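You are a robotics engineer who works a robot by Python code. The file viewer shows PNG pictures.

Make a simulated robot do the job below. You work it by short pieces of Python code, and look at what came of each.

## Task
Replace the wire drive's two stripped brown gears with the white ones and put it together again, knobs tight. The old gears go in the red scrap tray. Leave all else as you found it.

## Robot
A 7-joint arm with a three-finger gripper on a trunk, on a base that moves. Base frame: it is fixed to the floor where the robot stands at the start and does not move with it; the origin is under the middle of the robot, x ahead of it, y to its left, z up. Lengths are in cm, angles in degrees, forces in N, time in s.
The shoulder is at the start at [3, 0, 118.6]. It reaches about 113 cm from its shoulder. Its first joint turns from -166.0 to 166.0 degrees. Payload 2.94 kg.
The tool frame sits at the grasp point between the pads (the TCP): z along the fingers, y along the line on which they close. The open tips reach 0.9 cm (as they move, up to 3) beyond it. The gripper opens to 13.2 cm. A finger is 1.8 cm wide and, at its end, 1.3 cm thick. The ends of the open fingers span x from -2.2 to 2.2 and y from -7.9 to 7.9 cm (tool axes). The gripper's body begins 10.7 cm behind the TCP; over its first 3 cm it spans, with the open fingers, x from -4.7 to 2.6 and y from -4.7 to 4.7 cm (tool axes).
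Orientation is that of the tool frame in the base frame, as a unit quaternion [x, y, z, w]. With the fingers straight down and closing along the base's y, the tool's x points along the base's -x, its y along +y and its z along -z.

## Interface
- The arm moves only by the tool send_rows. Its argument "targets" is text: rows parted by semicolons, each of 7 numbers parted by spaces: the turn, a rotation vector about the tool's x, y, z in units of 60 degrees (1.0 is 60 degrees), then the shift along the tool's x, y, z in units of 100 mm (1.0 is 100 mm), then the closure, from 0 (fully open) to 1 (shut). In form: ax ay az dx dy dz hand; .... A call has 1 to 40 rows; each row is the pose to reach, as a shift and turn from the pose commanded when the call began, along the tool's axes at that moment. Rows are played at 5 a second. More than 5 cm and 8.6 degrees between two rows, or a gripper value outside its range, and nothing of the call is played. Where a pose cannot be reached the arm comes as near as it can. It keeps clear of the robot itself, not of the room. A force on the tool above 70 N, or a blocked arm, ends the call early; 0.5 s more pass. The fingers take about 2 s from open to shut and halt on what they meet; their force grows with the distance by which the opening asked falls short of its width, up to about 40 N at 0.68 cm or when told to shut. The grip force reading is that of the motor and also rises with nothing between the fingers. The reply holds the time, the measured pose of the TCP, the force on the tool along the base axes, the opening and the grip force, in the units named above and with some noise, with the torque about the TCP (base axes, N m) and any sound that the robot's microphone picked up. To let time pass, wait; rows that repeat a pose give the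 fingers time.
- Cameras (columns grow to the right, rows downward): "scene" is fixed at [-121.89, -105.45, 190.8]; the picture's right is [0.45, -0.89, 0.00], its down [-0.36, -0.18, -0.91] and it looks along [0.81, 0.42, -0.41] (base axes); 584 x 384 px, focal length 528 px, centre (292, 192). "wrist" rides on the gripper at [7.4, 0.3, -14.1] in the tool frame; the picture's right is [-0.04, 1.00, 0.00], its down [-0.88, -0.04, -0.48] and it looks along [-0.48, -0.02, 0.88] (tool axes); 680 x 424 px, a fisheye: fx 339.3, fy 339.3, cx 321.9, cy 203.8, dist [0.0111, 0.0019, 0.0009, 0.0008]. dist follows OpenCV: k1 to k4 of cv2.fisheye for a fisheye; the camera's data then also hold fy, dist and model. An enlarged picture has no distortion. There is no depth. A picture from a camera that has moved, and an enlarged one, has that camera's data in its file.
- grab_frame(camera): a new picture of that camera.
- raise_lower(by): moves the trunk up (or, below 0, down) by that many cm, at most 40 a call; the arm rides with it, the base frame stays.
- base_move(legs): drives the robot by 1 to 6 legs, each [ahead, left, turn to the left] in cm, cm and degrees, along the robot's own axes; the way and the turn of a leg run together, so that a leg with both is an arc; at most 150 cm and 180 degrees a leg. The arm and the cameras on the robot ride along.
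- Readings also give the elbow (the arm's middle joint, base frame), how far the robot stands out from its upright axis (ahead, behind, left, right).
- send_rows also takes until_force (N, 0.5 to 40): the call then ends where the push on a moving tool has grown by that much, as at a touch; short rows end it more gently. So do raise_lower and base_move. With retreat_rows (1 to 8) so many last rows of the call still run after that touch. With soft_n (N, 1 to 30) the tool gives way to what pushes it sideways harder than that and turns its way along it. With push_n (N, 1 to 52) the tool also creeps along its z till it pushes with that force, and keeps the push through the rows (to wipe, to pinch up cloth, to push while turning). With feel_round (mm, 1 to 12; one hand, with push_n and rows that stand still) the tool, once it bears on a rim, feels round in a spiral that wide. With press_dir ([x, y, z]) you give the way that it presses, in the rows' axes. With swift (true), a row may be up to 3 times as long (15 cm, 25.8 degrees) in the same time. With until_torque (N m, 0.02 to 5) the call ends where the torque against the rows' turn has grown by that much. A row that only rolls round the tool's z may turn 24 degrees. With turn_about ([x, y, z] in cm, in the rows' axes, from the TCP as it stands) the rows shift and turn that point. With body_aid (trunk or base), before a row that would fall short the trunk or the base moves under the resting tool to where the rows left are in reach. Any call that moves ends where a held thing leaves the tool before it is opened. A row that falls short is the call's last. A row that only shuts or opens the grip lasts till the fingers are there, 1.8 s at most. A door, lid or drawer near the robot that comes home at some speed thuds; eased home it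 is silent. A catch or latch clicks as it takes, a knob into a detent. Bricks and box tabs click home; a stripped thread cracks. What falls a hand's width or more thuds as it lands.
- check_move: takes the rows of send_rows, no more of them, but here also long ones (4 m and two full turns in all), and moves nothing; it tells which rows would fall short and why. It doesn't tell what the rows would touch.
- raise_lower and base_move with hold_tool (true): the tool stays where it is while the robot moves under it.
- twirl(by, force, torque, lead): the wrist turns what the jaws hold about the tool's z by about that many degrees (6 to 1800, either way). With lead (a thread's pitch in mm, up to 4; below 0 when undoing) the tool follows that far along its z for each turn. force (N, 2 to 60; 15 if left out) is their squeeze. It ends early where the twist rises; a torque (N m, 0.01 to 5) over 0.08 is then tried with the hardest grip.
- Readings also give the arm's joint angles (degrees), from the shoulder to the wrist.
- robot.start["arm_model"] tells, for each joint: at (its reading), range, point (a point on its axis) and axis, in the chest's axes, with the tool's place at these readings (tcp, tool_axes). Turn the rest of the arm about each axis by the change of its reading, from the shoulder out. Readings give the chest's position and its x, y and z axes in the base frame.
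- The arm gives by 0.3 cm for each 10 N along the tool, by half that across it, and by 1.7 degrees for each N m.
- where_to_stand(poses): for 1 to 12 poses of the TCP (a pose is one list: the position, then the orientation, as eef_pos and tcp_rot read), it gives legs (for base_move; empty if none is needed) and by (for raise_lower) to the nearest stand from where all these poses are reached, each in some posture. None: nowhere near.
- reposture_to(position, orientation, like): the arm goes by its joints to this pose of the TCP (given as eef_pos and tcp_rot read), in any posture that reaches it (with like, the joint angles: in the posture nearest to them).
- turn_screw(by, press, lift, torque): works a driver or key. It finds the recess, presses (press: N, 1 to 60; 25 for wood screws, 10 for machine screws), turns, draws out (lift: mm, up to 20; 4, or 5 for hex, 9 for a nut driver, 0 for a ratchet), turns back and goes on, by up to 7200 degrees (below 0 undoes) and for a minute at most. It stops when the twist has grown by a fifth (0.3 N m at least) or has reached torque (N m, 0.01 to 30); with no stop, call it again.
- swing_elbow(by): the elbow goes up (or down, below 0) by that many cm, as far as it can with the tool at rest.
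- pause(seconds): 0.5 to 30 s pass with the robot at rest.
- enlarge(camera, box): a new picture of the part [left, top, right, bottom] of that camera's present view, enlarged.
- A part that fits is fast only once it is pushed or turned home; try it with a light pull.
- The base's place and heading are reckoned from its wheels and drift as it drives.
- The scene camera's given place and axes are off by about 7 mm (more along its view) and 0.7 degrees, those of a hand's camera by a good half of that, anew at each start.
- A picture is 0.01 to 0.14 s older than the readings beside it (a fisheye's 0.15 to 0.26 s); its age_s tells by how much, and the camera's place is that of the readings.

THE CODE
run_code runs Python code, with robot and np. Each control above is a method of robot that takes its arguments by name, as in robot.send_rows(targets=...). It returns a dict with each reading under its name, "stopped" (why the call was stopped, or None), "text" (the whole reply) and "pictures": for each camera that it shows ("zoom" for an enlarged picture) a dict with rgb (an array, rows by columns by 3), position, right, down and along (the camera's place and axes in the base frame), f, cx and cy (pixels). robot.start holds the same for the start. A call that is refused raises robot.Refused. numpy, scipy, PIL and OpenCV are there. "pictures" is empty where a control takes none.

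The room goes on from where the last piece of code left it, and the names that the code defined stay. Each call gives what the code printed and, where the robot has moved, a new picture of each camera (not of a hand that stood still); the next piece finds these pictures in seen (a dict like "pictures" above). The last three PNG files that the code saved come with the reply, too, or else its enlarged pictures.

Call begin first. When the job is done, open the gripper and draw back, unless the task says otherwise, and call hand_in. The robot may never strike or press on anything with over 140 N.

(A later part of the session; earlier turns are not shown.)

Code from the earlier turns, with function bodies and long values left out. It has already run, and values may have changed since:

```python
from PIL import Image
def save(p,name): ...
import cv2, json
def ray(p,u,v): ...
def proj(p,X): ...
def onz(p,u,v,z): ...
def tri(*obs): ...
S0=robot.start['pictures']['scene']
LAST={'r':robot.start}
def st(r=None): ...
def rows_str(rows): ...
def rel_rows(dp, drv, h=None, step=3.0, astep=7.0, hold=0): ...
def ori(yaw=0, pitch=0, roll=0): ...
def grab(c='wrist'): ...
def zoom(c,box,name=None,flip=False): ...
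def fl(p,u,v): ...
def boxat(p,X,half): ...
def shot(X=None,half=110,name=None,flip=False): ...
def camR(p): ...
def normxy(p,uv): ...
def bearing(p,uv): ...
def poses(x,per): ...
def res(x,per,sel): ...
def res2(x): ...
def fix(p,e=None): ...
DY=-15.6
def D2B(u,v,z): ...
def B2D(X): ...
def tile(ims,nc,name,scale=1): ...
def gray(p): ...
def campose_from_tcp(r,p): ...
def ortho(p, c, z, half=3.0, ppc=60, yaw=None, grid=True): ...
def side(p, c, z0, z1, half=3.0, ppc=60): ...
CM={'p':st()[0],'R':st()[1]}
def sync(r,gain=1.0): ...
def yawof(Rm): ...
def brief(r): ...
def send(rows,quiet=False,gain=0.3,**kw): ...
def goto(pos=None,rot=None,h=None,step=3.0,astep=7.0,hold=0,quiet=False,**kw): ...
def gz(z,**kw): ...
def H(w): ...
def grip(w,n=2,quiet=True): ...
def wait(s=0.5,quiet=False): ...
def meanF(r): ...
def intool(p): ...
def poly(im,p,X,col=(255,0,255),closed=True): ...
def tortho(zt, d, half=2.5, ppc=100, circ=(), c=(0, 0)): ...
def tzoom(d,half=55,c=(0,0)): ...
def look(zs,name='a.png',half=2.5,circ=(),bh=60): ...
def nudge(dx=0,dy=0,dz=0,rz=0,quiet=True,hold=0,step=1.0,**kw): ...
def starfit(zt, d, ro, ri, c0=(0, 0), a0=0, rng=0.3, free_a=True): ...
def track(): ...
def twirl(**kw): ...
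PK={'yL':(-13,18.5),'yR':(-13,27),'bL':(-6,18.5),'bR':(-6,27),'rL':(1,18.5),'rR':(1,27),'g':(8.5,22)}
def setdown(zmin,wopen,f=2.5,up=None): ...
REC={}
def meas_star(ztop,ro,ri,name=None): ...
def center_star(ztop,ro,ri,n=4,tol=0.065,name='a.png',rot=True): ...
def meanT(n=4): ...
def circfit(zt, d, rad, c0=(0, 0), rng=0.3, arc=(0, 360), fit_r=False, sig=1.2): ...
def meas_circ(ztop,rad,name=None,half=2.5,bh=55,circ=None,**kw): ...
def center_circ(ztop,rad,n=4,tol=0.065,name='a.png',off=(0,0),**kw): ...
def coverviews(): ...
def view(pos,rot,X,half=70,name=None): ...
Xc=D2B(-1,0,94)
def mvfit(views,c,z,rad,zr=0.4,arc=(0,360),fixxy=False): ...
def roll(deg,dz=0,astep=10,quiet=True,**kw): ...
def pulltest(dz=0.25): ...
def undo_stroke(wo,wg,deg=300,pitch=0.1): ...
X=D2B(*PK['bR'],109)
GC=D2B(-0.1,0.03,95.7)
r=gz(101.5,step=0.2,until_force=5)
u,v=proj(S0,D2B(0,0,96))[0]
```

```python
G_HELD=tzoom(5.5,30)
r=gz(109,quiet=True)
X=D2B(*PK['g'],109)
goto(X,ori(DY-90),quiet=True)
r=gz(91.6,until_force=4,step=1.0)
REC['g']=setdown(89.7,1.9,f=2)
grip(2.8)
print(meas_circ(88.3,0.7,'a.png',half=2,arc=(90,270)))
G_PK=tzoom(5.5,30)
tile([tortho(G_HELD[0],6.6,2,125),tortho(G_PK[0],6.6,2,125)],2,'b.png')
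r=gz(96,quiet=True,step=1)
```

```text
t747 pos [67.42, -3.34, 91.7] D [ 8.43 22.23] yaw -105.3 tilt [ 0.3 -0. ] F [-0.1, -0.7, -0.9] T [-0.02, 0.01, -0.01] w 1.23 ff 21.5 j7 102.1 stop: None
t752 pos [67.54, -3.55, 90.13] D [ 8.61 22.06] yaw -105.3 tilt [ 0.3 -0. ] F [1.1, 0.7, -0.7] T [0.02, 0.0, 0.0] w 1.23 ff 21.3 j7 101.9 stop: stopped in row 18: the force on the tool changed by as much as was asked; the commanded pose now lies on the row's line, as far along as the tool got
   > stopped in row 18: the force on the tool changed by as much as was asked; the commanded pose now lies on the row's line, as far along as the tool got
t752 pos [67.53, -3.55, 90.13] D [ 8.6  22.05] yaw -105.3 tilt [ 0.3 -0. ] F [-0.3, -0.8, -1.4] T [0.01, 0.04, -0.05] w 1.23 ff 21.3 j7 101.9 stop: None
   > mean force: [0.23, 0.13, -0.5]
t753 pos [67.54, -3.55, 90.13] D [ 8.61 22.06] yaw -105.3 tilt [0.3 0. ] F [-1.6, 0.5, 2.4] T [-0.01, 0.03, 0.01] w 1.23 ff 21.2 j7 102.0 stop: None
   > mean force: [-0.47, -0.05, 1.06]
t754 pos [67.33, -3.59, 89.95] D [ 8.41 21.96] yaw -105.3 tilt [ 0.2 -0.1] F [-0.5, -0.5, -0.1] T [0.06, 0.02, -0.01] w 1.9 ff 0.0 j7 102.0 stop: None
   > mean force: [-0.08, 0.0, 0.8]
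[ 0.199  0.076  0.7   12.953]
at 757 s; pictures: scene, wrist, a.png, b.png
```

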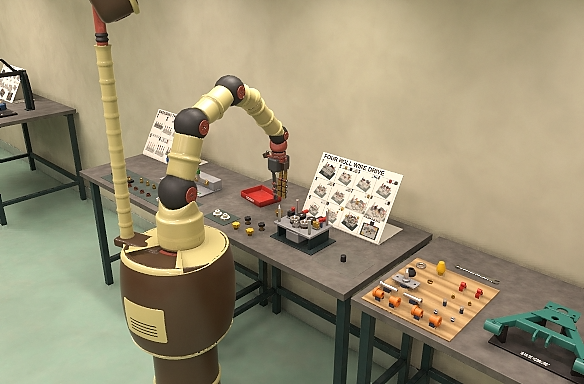

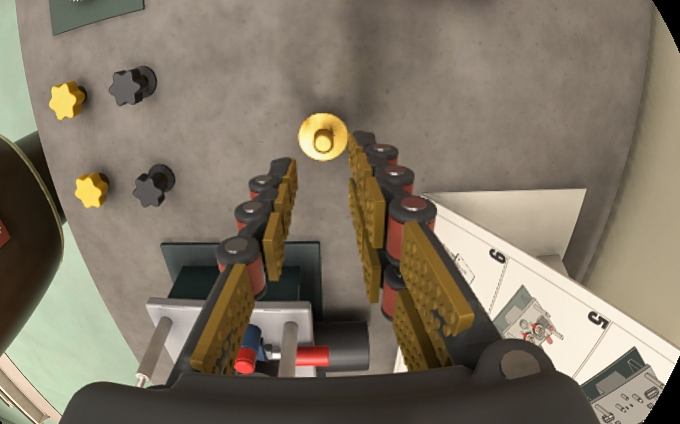

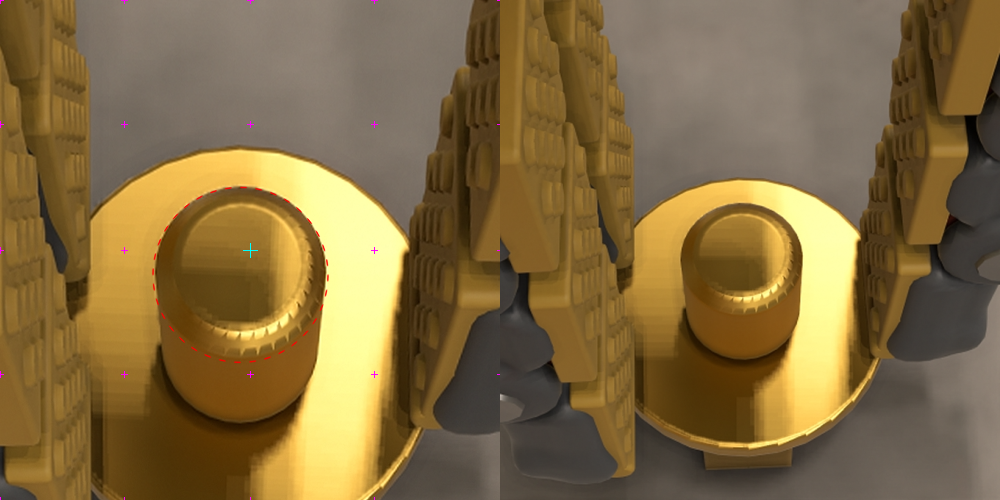

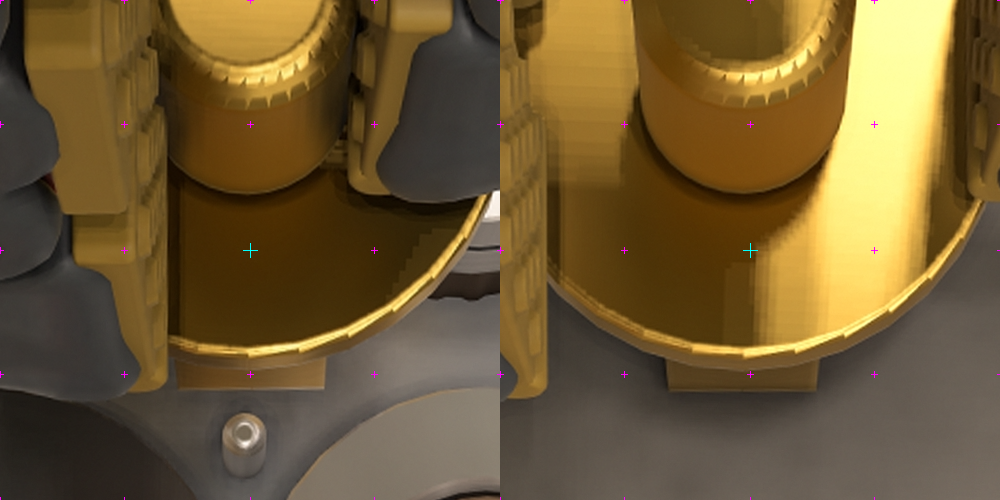

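```python
SL=D2B(-2.13,2.73,93.65);SR=D2B(-2.13,-2.67,93.65)
gz(108,quiet=True)
goto([SL[0],SL[1],108],ori(DY+37.5),h=H(4.55),quiet=True)
gz(98.0,quiet=True)
center_circ(93.62,1.96,n=4,tol=0.07,half=4,bh=85)
zt=LAST['zt'];d=CM['p'][2]-93.62
im=tortho(zt,d,4.5,80)
def foot(im,w,ppc):
    m=(im.shape[0]-1)/2
    for x0,x1,y0,y1 in ((-.9,.9,-w/2-1.3,-w/2),(.4,2.2,w/2,w/2+1.3),(-2.2,-.4,w/2,w/2+1.3)):
        cv2.rectangle(im,(int(m-y0*ppc),int(m+x0*ppc)),(int(m-y1*ppc),int(m+x1*ppc)),(0,255,0),1)
    return im
Image.fromarray(foot(im,4.55,80)).save('b.png')
```

```text
circ [-0.001 -0.252  1.96   7.99 ] [-2.2   2.77 98.02]
  circ [ 0.019 -0.031  1.96   7.789] [-2.13  2.64 98.09]
at 767 s; pictures: scene, wrist, a.png, b.png
```

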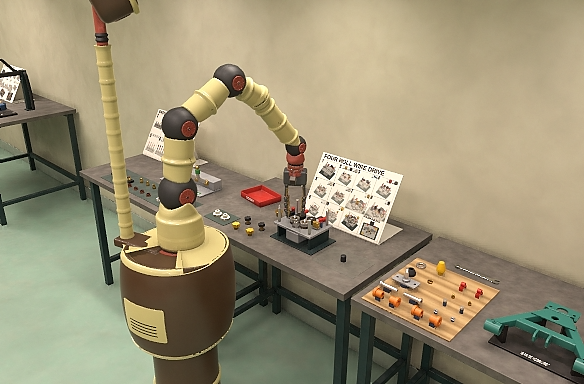

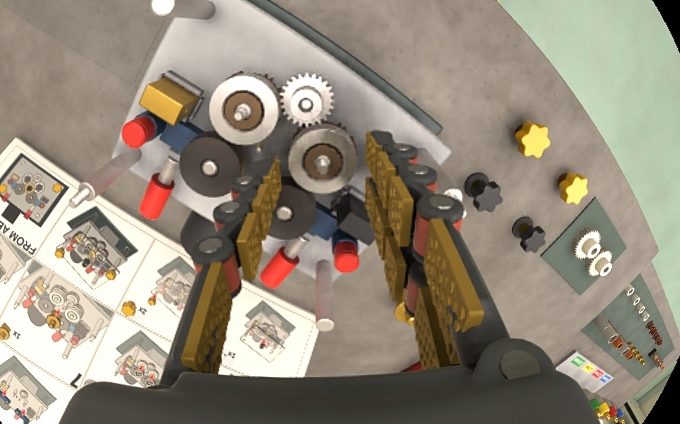

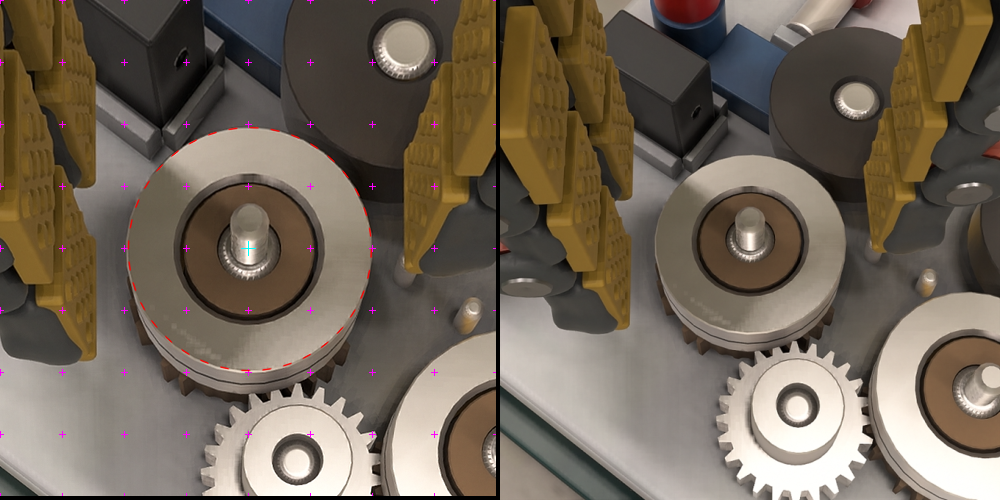

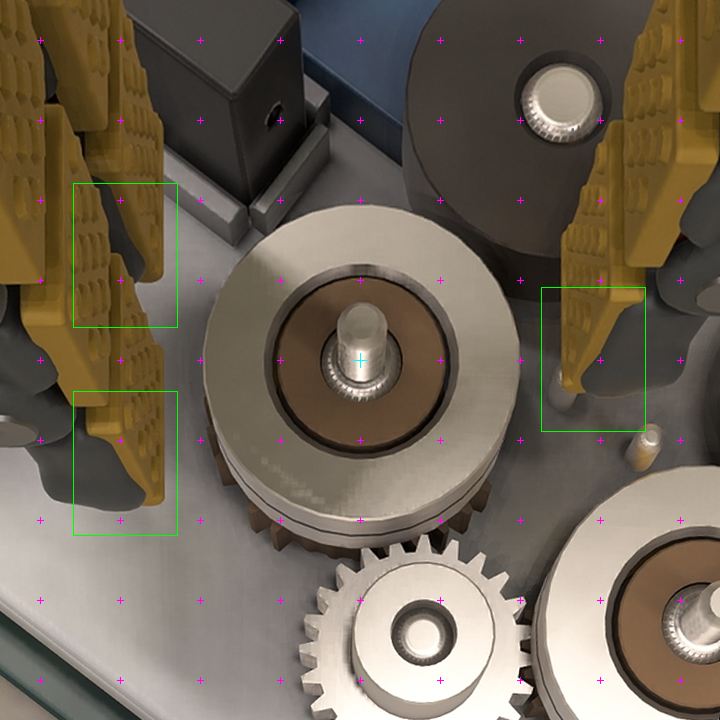

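```python
r=gz(95.85,step=0.15,until_force=3)
assert not r['stopped']
center_circ(93.62,1.96,n=3,tol=0.08,half=3,bh=70)
r=grip(3.45,quiet=False)
print(meas_circ(93.62,1.96,'a.png',half=3,bh=70))
P_RL=(CM['p'].copy(),CM['R'])
r=gz(97.6,step=0.1,until_force=5);wait()
if not r['stopped']:
    r=gz(99.5,step=0.3,until_force=5);wait()
print(meas_circ(CM['p'][2]-2.23,1.96,'b.png',half=3,bh=70))
u,v=proj(S0,D2B(0,0,95))[0];zoom('scene',[u-24,v-16,u+24,v+16],'c.png')
```

```text
t771 pos [52.02, -19.44, 95.76] D [-2.07  2.58] yaw 21.8 tilt [0.1 0.1] F [-0.3, 0.3, -0.5] T [-0.02, -0.01, 0.02] w 4.56 ff 0.0 j7 -43.8 stop: None
  circ [-0.055  0.095  1.96   8.703] [-2.11  2.62 95.82]
  circ [0.051 0.094 1.96  8.625] [-2.13  2.67 95.79]
  circ [-0.015 -0.023  1.96   8.699] [-2.22  2.69 95.77]
t774 pos [51.84, -19.22, 95.87] D [-2.3   2.74] yaw 21.8 tilt [ 0.2 -0.2] F [-0.4, -0.1, 2.5] T [0.05, -0.02, -0.01] w 3.92 ff 22.8 j7 -43.3 stop: None
   > mean force: [-0.11, 0.09, 1.1]
[-0.051  0.013  1.96   8.705]
t779 pos [51.88, -19.21, 97.55] D [-2.27  2.76] yaw 21.8 tilt [ 0.2 -0.3] F [0.4, 0.1, -1.5] T [-0.01, -0.01, 0.04] w 3.92 ff 22.8 j7 -43.1 stop: None
t780 pos [51.87, -19.21, 97.54] D [-2.28  2.76] yaw 21.8 tilt [ 0.2 -0.3] F [1.1, -0.6, -1.1] T [0.01, 0.0, 0.02] w 3.92 ff 22.7 j7 -43.1 stop: None
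   > mean force: [0.03, -0.2, -0.68]
t781 pos [51.93, -19.17, 99.49] D [-2.23  2.81] yaw 21.8 tilt [ 0.2 -0.3] F [0.0, 0.6, -1.3] T [0.0, 0.01, -0.03] w 3.92 ff 23.0 j7 -43.0 stop: None
t782 pos [51.92, -19.17, 99.47] D [-2.24  2.81] yaw 21.8 tilt [ 0.2 -0.3] F [-0.4, -0.1, -1.6] T [-0.02, -0.01, 0.01] w 3.92 ff 22.6 j7 -43.1 stop: None
   > mean force: [0.01, -0.08, -0.7]
[-0.09   0.     1.96   8.181]
at 782 s; pictures: scene, wrist, a.png, b.png, c.png
```

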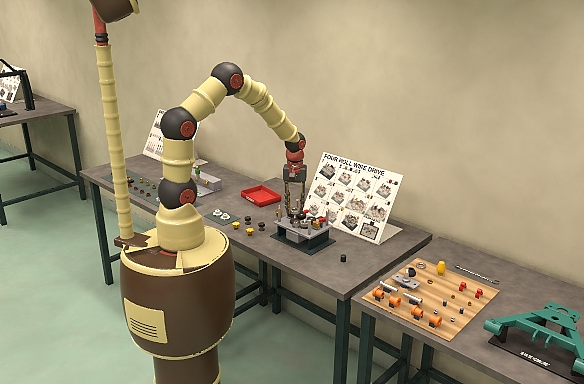

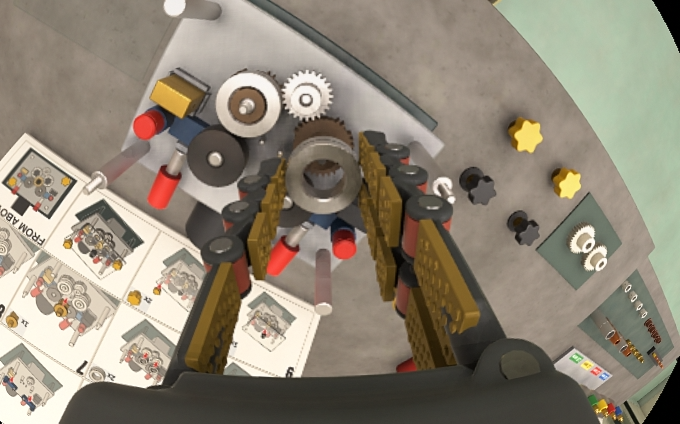

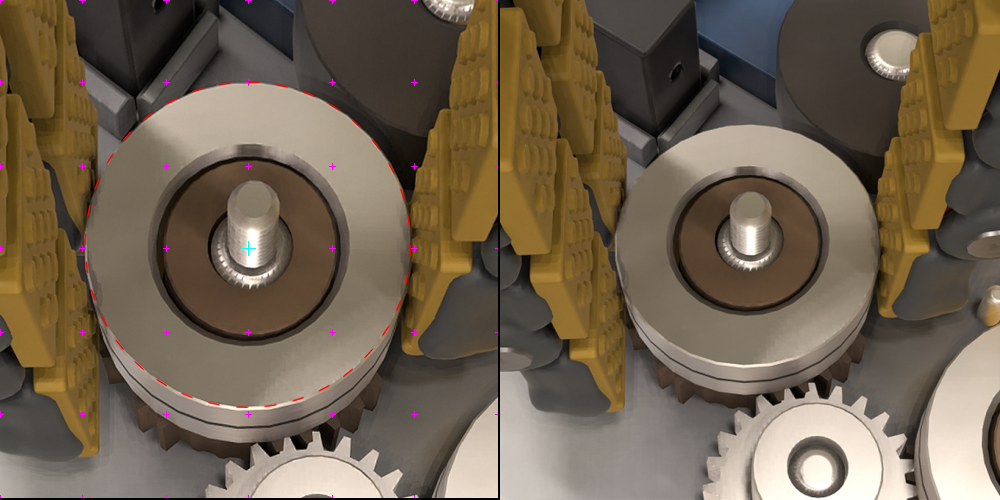

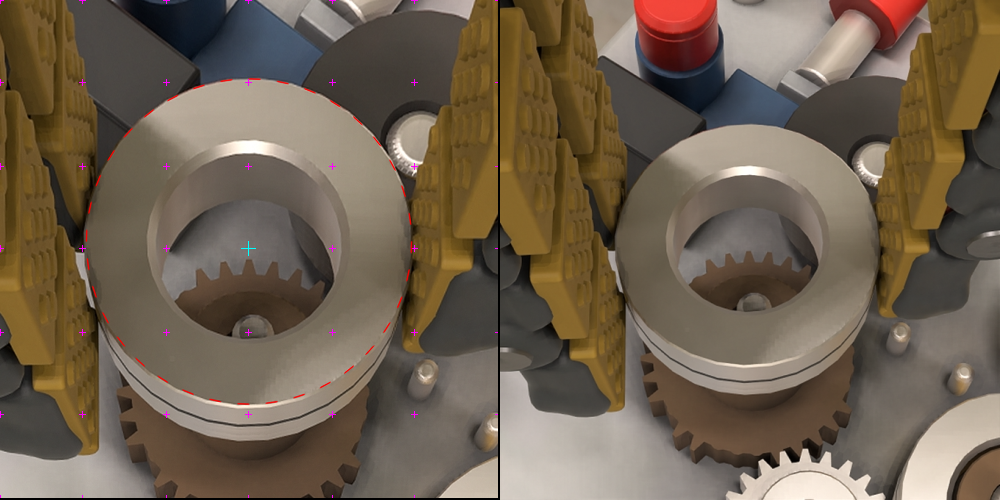

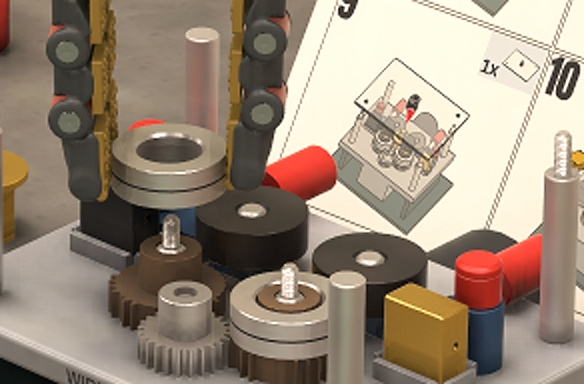

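```python
r=gz(108,quiet=True)
X=D2B(*PK['rL'],108)
goto(X,ori(DY),quiet=True)
r=gz(88.6,until_force=4,step=1.0)
REC['rL']=setdown(86.9,4.9,f=2.5)
print(meas_circ(85.2,1.96,'c.png',half=3,bh=70))
r=gz(108,quiet=True)
goto([SR[0],SR[1],108],ori(DY+70),h=H(4.55),quiet=True)
goto([SR[0],SR[1],103],ori(DY+142.5),quiet=True)
gz(98.0,quiet=True)
center_circ(93.62,1.96,n=4,tol=0.07,half=4,bh=85)
zt=LAST['zt'];d=CM['p'][2]-93.62
Image.fromarray(foot(tortho(zt,d,4.5,80),4.55,80)).save('b.png')
```

```text
t794 pos [59.2, -4.97, 88.45] D [ 0.95 18.45] yaw -15.4 tilt [0.  0.2] F [0.2, 0.0, -0.8] T [0.0, 0.01, 0.0] w 3.92 ff 23.3 j7 9.8 stop: None
t798 pos [59.52, -4.92, 87.2] D [ 1.25 18.58] yaw -15.4 tilt [0.  0.2] F [0.3, -0.3, -1.1] T [0.01, 0.04, -0.03] w 3.92 ff 22.8 j7 9.9 stop: stopped in row 16: the force on the tool changed by as much as was asked; the commanded pose now lies on the row's line, as far along as the tool got
   > stopped in row 16: the force on the tool changed by as much as was asked; the commanded pose now lies on the row's line, as far along as the tool got
t799 pos [59.51, -4.93, 87.2] D [ 1.24 18.57] yaw -15.4 tilt [0.  0.2] F [0.3, 0.3, 0.1] T [0.0, -0.01, 0.01] w 3.92 ff 22.6 j7 9.9 stop: None
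   > mean force: [-0.12, -0.06, -0.7]
t799 pos [59.51, -4.93, 87.2] D [ 1.24 18.57] yaw -15.4 tilt [0.1 0.2] F [-0.2, 0.9, 1.0] T [0.01, 0.02, -0.01] w 3.92 ff 22.6 j7 9.9 stop: None
   > mean force: [-0.43, 0.22, 1.45]
t800 pos [59.4, -5.01, 87.08] D [ 1.16 18.46] yaw -15.6 tilt [0.  0.1] F [-0.6, 0.0, 0.0] T [0.02, -0.02, 0.01] w 4.87 ff 0.3 j7 10.1 stop: None
   > mean force: [0.19, 0.21, 0.65]
[0.051 0.011 1.96  9.972]
  circ [0.096 0.061 1.96  7.423] [-2.16 -2.67 97.98]
  circ [0.027 0.039 1.96  7.298] [-2.11 -2.73 97.99]
at 810 s; pictures: scene, wrist, c.png, a.png, b.png
```

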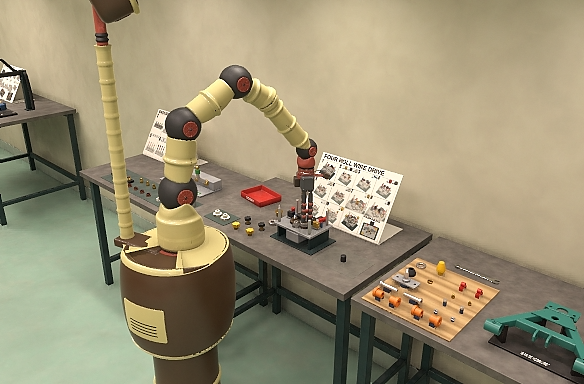

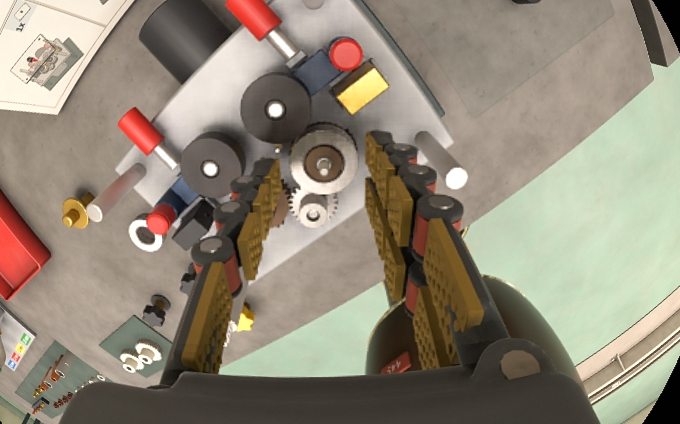

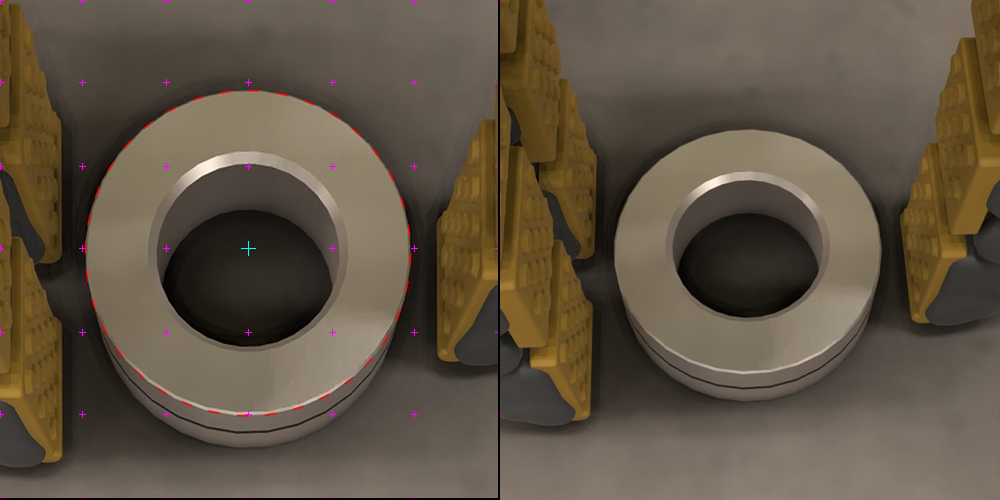

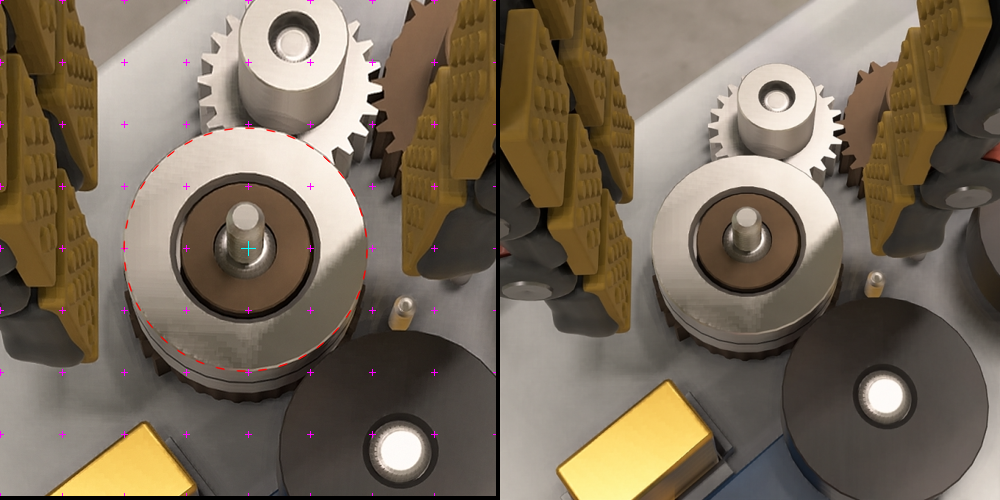

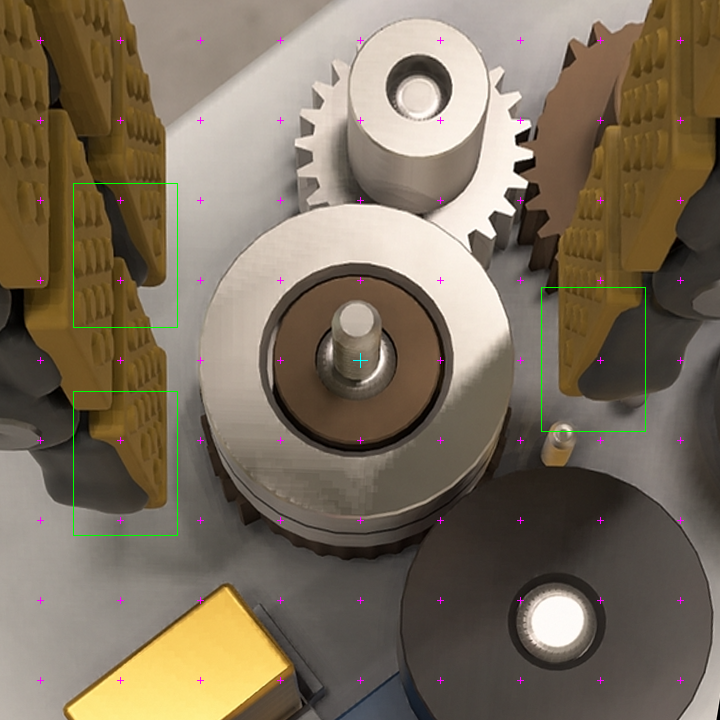

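```python
r=gz(95.85,step=0.15,until_force=3)
assert not r['stopped']
center_circ(93.62,1.96,n=3,tol=0.08,half=3,bh=70)
r=grip(3.45,quiet=False)
print(meas_circ(93.62,1.96,'a.png',half=3,bh=70))
P_RR=(CM['p'].copy(),CM['R'])
r=gz(97.6,step=0.1,until_force=5);wait()
assert not r['stopped']
r=gz(99.5,step=0.3,until_force=5);wait()
print(meas_circ(CM['p'][2]-2.23,1.96,'b.png',half=3,bh=70))
r=gz(108,quiet=True)
X=D2B(*PK['rR'],108)
goto(X,ori(60),quiet=True);goto(X,ori(DY),quiet=True)
r=gz(88.6,until_force=4,step=1.0)
REC['rR']=setdown(86.9,4.9,f=2.5)
print(meas_circ(85.2,1.96,'c.png',half=3,bh=70))
r=gz(100,quiet=True)
```

```text
t814 pos [50.54, -24.49, 96.07] D [-2.14 -2.68] yaw 126.9 tilt [-0.4  0.2] F [0.2, 0.9, -0.5] T [0.0, 0.05, 0.01] w 4.58 ff 0.1 j7 -154.5 stop: None
  circ [-0.061 -0.063  1.96   7.446] [-2.13 -2.71 95.94]
  circ [-0.04   0.015  1.96   7.623] [-2.11 -2.68 95.9 ]
t816 pos [50.63, -24.52, 95.88] D [-2.04 -2.69] yaw 126.9 tilt [-0.1 -0.1] F [-0.2, -0.2, -0.9] T [0.03, -0.01, 0.0] w 3.91 ff 22.6 j7 -153.9 stop: None
   > mean force: [-0.11, -0.15, 0.31]
[-0.043  0.002  1.96   7.608]
t821 pos [50.39, -24.62, 97.73] D [-2.25 -2.85] yaw 126.9 tilt [-0.1 -0.1] F [0.6, -0.3, -1.3] T [0.01, 0.03, -0.02] w 3.91 ff 23.2 j7 -154.0 stop: None
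t822 pos [50.4, -24.62, 97.72] D [-2.24 -2.85] yaw 126.9 tilt [-0.1 -0.1] F [-0.1, -0.8, -1.2] T [-0.02, -0.01, -0.01] w 3.91 ff 23.0 j7 -154.0 stop: None
   > mean force: [0.25, -0.01, -1.0]
t823 pos [50.57, -24.5, 99.38] D [-2.11 -2.69] yaw 126.9 tilt [-0.1 -0.1] F [0.2, 1.2, -1.4] T [0.05, -0.01, 0.03] w 3.91 ff 22.3 j7 -154.0 stop: None
t824 pos [50.42, -24.33, 99.45] D [-2.3  -2.56] yaw 126.9 tilt [-0.1 -0.1] F [1.2, -0.9, -1.4] T [0.0, 0.0, 0.0] w 3.91 ff 23.3 j7 -154.0 stop: None
   > mean force: [-0.13, -0.32, -0.68]
[-0.032  0.003  1.96   7.409]
t840 pos [61.54, 3.38, 88.5] D [ 0.96 27.12] yaw -15.4 tilt [-0.1 -0.1] F [-0.6, 0.1, -1.1] T [0.02, -0.01, 0.02] w 3.91 ff 23.3 j7 18.8 stop: None
t844 pos [61.5, 3.22, 87.51] D [ 0.97 26.95] yaw -15.4 tilt [-0.  -0.2] F [0.2, -0.4, -1.3] T [-0.02, 0.0, -0.01] w 3.91 ff 22.4 j7 18.7 stop: stopped in row 14: the force on the tool changed by as much as was asked; the commanded pose now lies on the row's line, as far along as the tool got
   > stopped in row 14: the force on the tool changed by as much as was asked; the commanded pose now lies on the row's line, as far along as the tool got
t844 pos [61.56, 3.09, 87.43] D [ 1.06 26.84] yaw -15.4 tilt [-0.  -0.2] F [-0.1, 0.1, -1.8] T [0.01, -0.02, 0.01] w 3.91 ff 22.4 j7 18.6 stop: None
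   > mean force: [0.11, 0.11, -0.7]
t845 pos [61.58, 3.11, 87.43] D [ 1.07 26.87] yaw -15.4 tilt [-0.  -0.1] F [-0.5, -1.1, 2.0] T [0.04, -0.02, 0.04] w 3.91 ff 23.0 j7 18.6 stop: None
   > mean force: [-0.29, -0.67, 1.37]
t846 pos [61.51, 3.15, 87.29] D [ 1.   26.89] yaw -15.4 tilt [-0.1 -0.1] F [1.0, -0.3, 0.1] T [0.03, -0.01, 0.03] w 4.85 ff 0.1 j7 18.7 stop: None
   > mean force: [0.16, -0.27, 0.65]
[-0.047  0.021  1.96   9.525]
at 848 s; pictures: scene, wrist, a.png, b.png, c.png
```

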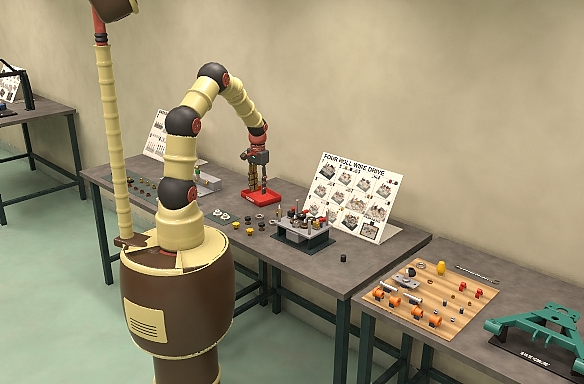

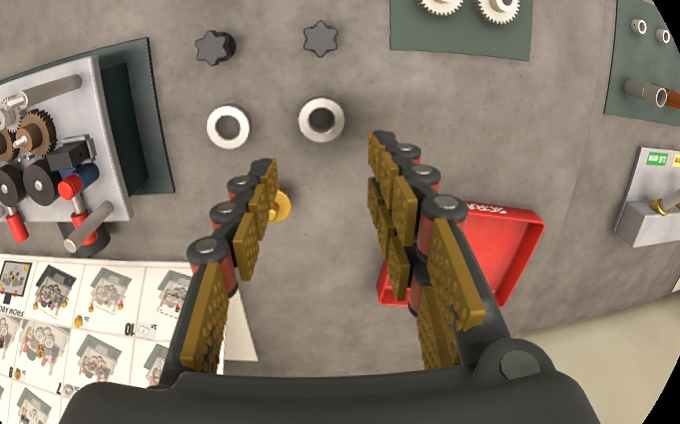

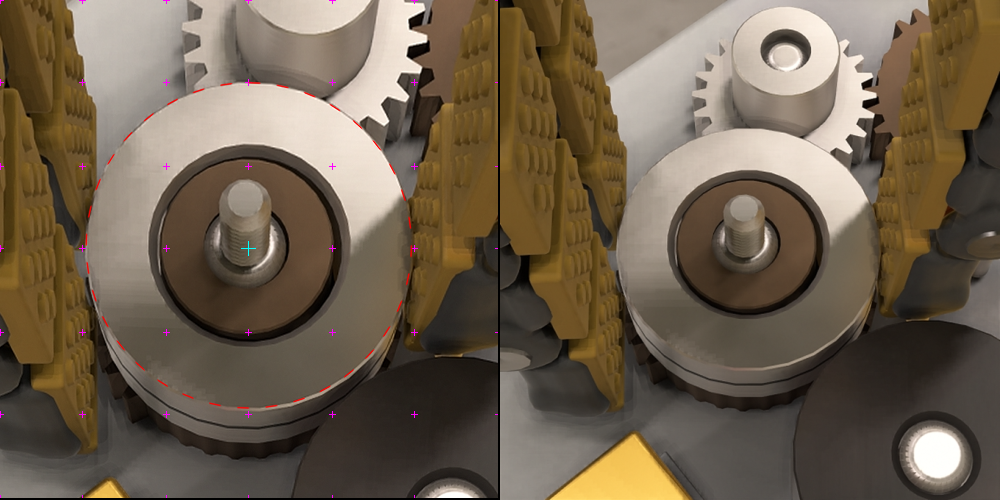

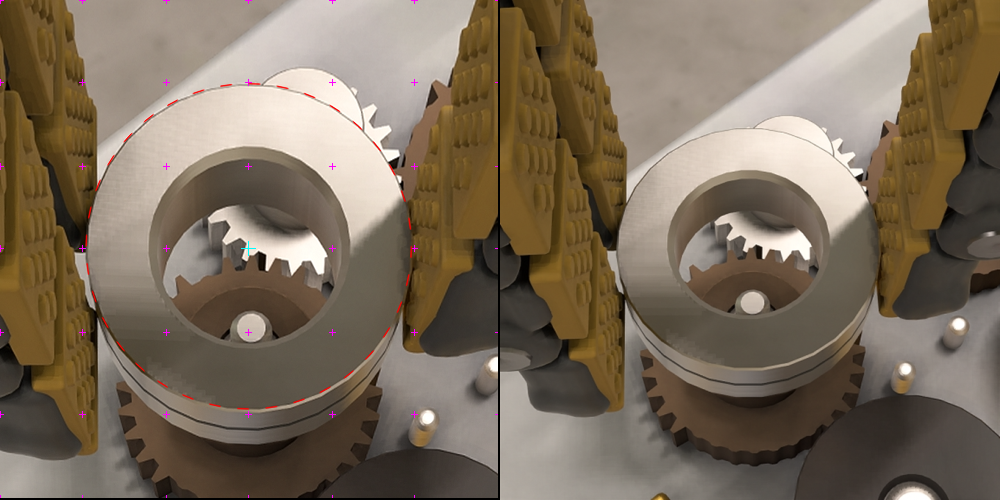

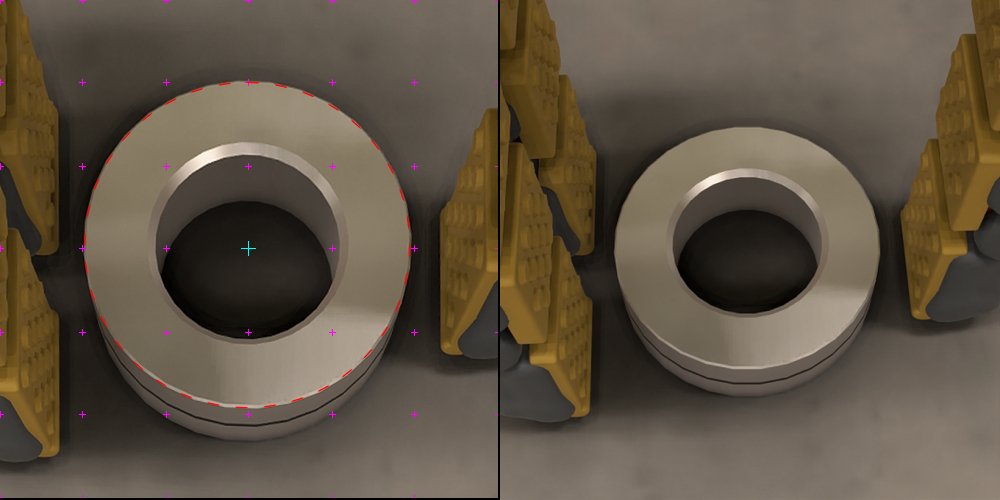

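```python
grip(10)
V=[]
TR=np.array([80,13,85]);
za=view([76,13,104],ori(DY),TR,110,'b.png')
zb=view([62,14,104],ori(DY),TR,110,'c.png')
gz(108,quiet=True)
goto([SL[0],SL[1],108],ori(DY+37.5),h=H(2.9),quiet=True)
gz(98.3,quiet=True)
center_circ(93.58,1.04,n=4,tol=0.07,half=2.5,bh=60,fit_r=True)
```

```text
circ [0.193 0.025 1.051 4.599] [-2.05  2.75 98.29]
  circ [0.007 0.053 1.052 4.645] [-2.19  2.74 98.34]
at 862 s; pictures: scene, wrist, b.png, c.png, a.png
```

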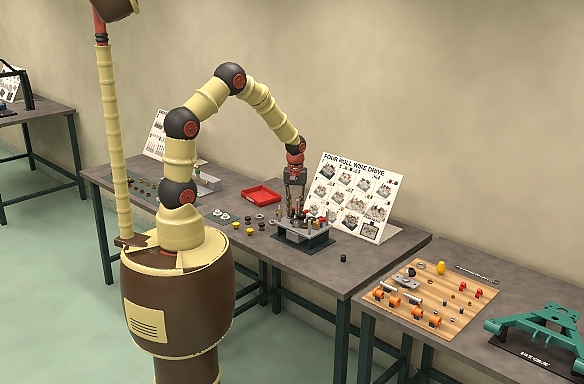

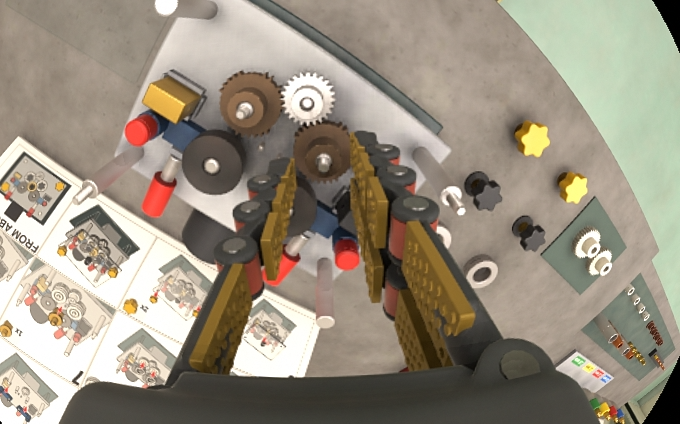

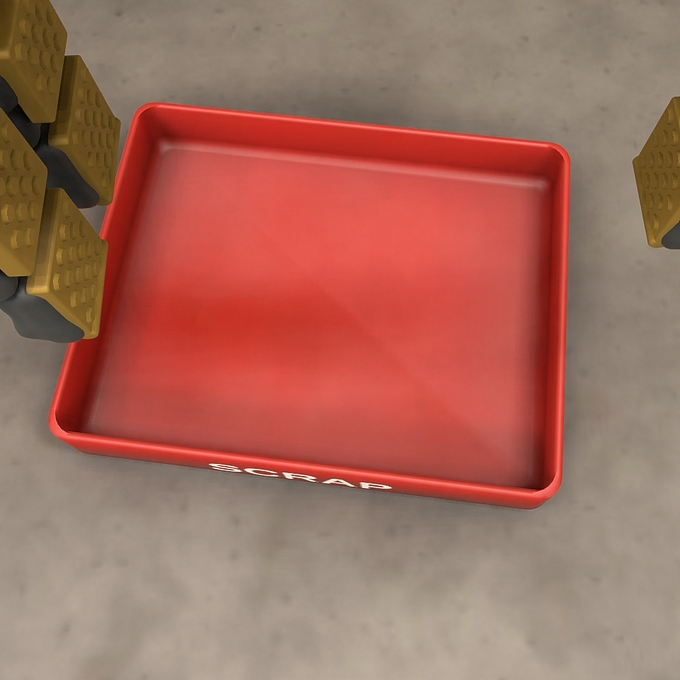

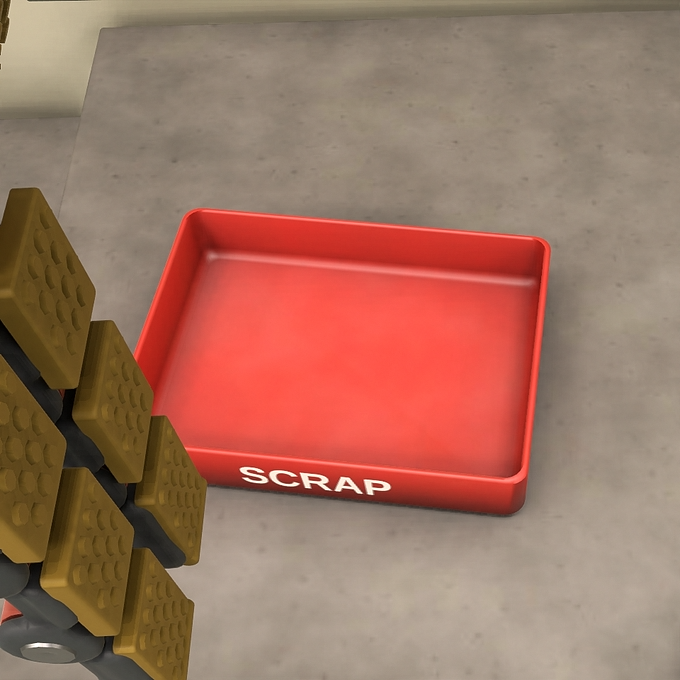

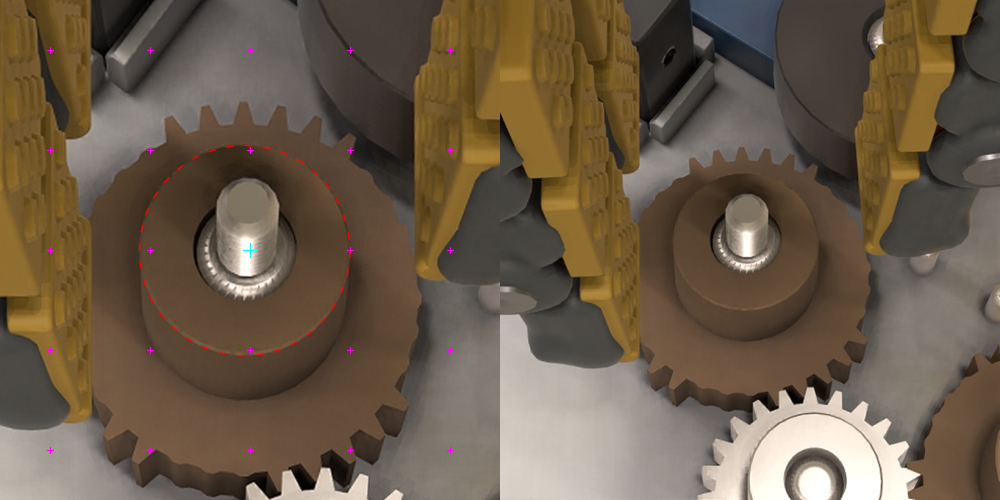

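```python
c1=tri(fl(za,143,105),fl(zb,189,211));c2=tri(fl(za,566,149),fl(zb,548,241));c3=tri(fl(za,553,497),fl(zb,522,478));print(c1,c2,c3)
TRC=(c1[0]+c3[0])/2;dv=c1[0]-c2[0];TRY=np.degrees(np.arctan2(-dv[0],dv[1]));print(TRC,TRY,np.linalg.norm(dv),np.linalg.norm(c2[0]-c3[0]))
r=gz(95.8,step=0.15,until_force=3)
assert not r['stopped']
center_circ(93.58,1.05,n=3,tol=0.08)
r=grip(1.6,quiet=False)
print(meas_circ(93.58,1.05,'a.png'))
P_GL=(CM['p'].copy(),CM['R']);GL_ON=LAST['zt']
r=gz(97.8,step=0.1,until_force=5);wait()
assert not r['stopped']
r=gz(100,step=0.15,until_force=5);wait()
print(meas_circ(CM['p'][2]-2.22,1.05,'b.png'))
u,v=proj(S0,D2B(0,0,95))[0];zoom('scene',[u-24,v-16,u+24,v+16],'c.png')
```

```text
(array([90.31, 18.33, 86.03]), [0.09, 0.09]) (array([83.11,  3.06, 86.14]), [0.05, 0.05]) (array([71.52,  8.57, 86.53]), [0.0, 0.0])
[80.915 13.45  86.28 ] -25.24447616118789 16.88268343599441 12.839014759708007
t866 pos [51.85, -19.3, 95.83] D [-2.27  2.67] yaw 21.8 tilt [0. 0.] F [0.1, -1.1, -0.5] T [0.0, 0.02, 0.01] w 2.9 ff 0.1 j7 -43.4 stop: None
  circ [-0.052  0.054  1.05   4.984] [-2.22  2.71 95.82]
t868 pos [51.84, -19.32, 95.88] D [-2.28  2.65] yaw 21.8 tilt [-0.1 -0.1] F [-2.3, -0.4, 2.1] T [-0.05, 0.04, 0.01] w 2.02 ff 23.3 j7 -43.2 stop: None
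   > mean force: [-0.54, -0.36, 0.57]
[-0.072  0.025  1.05   4.877]
t874 pos [51.72, -19.37, 97.77] D [-2.38  2.57] yaw 21.8 tilt [-0.1 -0. ] F [0.8, 0.1, 0.3] T [0.03, 0.03, -0.03] w 1.56 ff 0.1 j7 -43.5 stop: stopped in row 20: the held thing left the tool; the commanded pose is now the measured one
   > stopped in row 20: the held thing left the tool; the commanded pose is now the measured one
t875 pos [51.71, -19.36, 97.77] D [-2.39  2.57] yaw 21.8 tilt [-0.1 -0. ] F [-0.2, 0.8, 0.4] T [-0.04, -0.01, -0.01] w 1.56 ff 0.1 j7 -43.5 stop: None
   > mean force: [-0.01, -0.02, -0.26]
Traceback (most recent call last):
  File "code57", line 10, in <module>
    assert not r['stopped']
           ^^^^^^^^^^^^^^^^
AssertionError
at 875 s; pictures: scene, wrist, a.png
```

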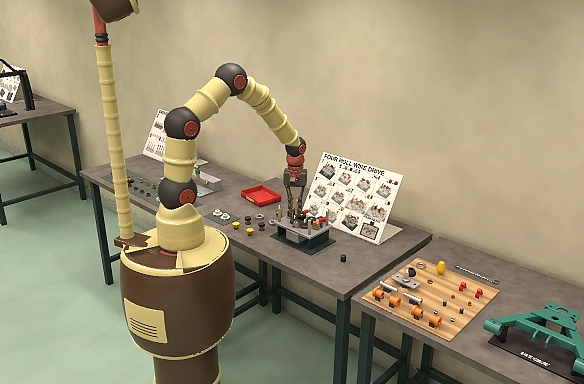

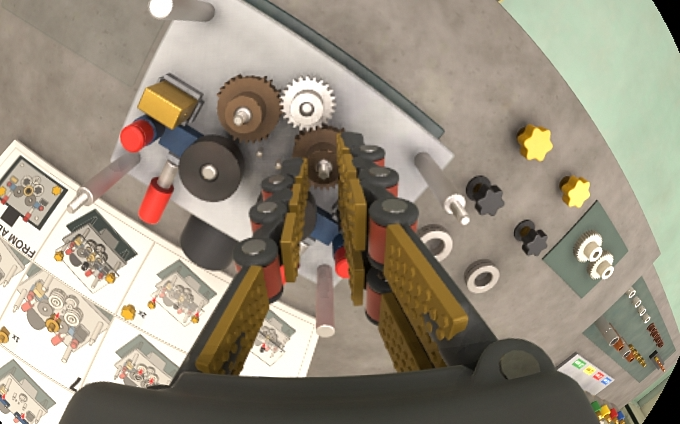

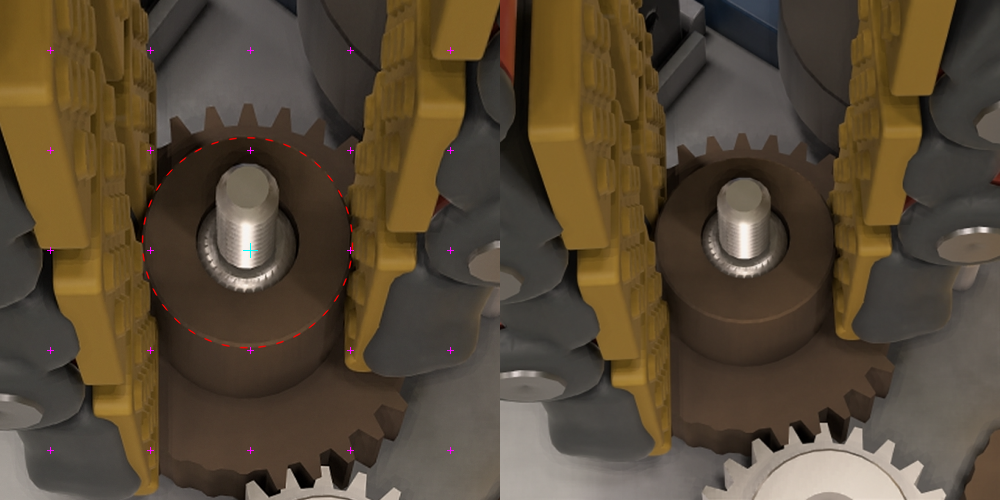

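```python
grip(2.9)
center_circ(93.58,1.05,n=3,tol=0.08,name='a.png')
r=gz(95.7,step=0.15,until_force=3)
center_circ(93.58,1.05,n=3,tol=0.06,name='b.png')
r=grip(1.3,quiet=False)
ims=[]
for k in range(6):
    r=nudge(dz=-0.12 if k else 0,hold=2);r=wait(0.5,True)
    zt,z=tzoom(3,50);ims.append(z['rgb'][::-1,::-1])
    print(CM['p'][2].round(2),r['eef_pos'][2],meanF(r),r['torque'],r['grip_width'],r['finger_force'],circfit(zt,2.15,1.05))
    if meanF(r)[2]<-8: break
tile(ims,3,'c.png',0.7)
```

```text
circ [-0.012  0.094  1.05   4.375] [-2.27  2.56 97.76]
  circ [-0.058 -0.017  1.05   4.419] [-2.24  2.6  97.79]
t881 pos [51.81, -19.26, 95.63] D [-2.32  2.7 ] yaw 21.7 tilt [-0.2  0.1] F [0.6, 0.0, -0.1] T [0.04, 0.0, 0.01] w 2.91 ff 0.0 j7 -43.5 stop: None
  circ [-0.048 -0.008  1.05   5.062] [-2.27  2.64 95.67]
t883 pos [51.86, -19.25, 95.66] D [-2.27  2.72] yaw 21.8 tilt [-0.2 -0. ] F [1.1, 0.8, 1.7] T [0.0, -0.02, 0.0] w 2.0 ff 39.4 j7 -43.4 stop: None
   > mean force: [0.28, -0.32, 0.96]
95.67 95.66 [1.05 0.07 1.56] [-0.03, -0.03, 0.01] 2.0 39.9 [-0.005  0.023  1.05   5.185]
95.78 95.78 [ 1.39 -0.05 -0.45] [-0.01, -0.06, -0.02] 2.0 40.3 [-0.006  0.022  1.05   5.257]
95.87 95.79 [ 0.79  0.01 -1.02] [-0.02, -0.05, -0.01] 2.0 40.1 [-0.005  0.023  1.05   5.02 ]
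95.98 95.97 [ 1.5   0.24 -0.01] [0.04, -0.05, 0.0] 2.0 39.7 [-0.005  0.023  1.05   5.175]
96.08 96.04 [ 1.89  0.62 -0.83] [0.01, -0.02, -0.03] 2.0 40.1 [-0.005  0.025  1.05   5.054]
96.19 96.15 [ 1.68  0.5  -0.52] [0.0, -0.06, 0.01] 2.0 40.1 [-0.005  0.026  1.05   4.86 ]
at 890 s; pictures: scene, wrist, a.png, b.png, c.png
```

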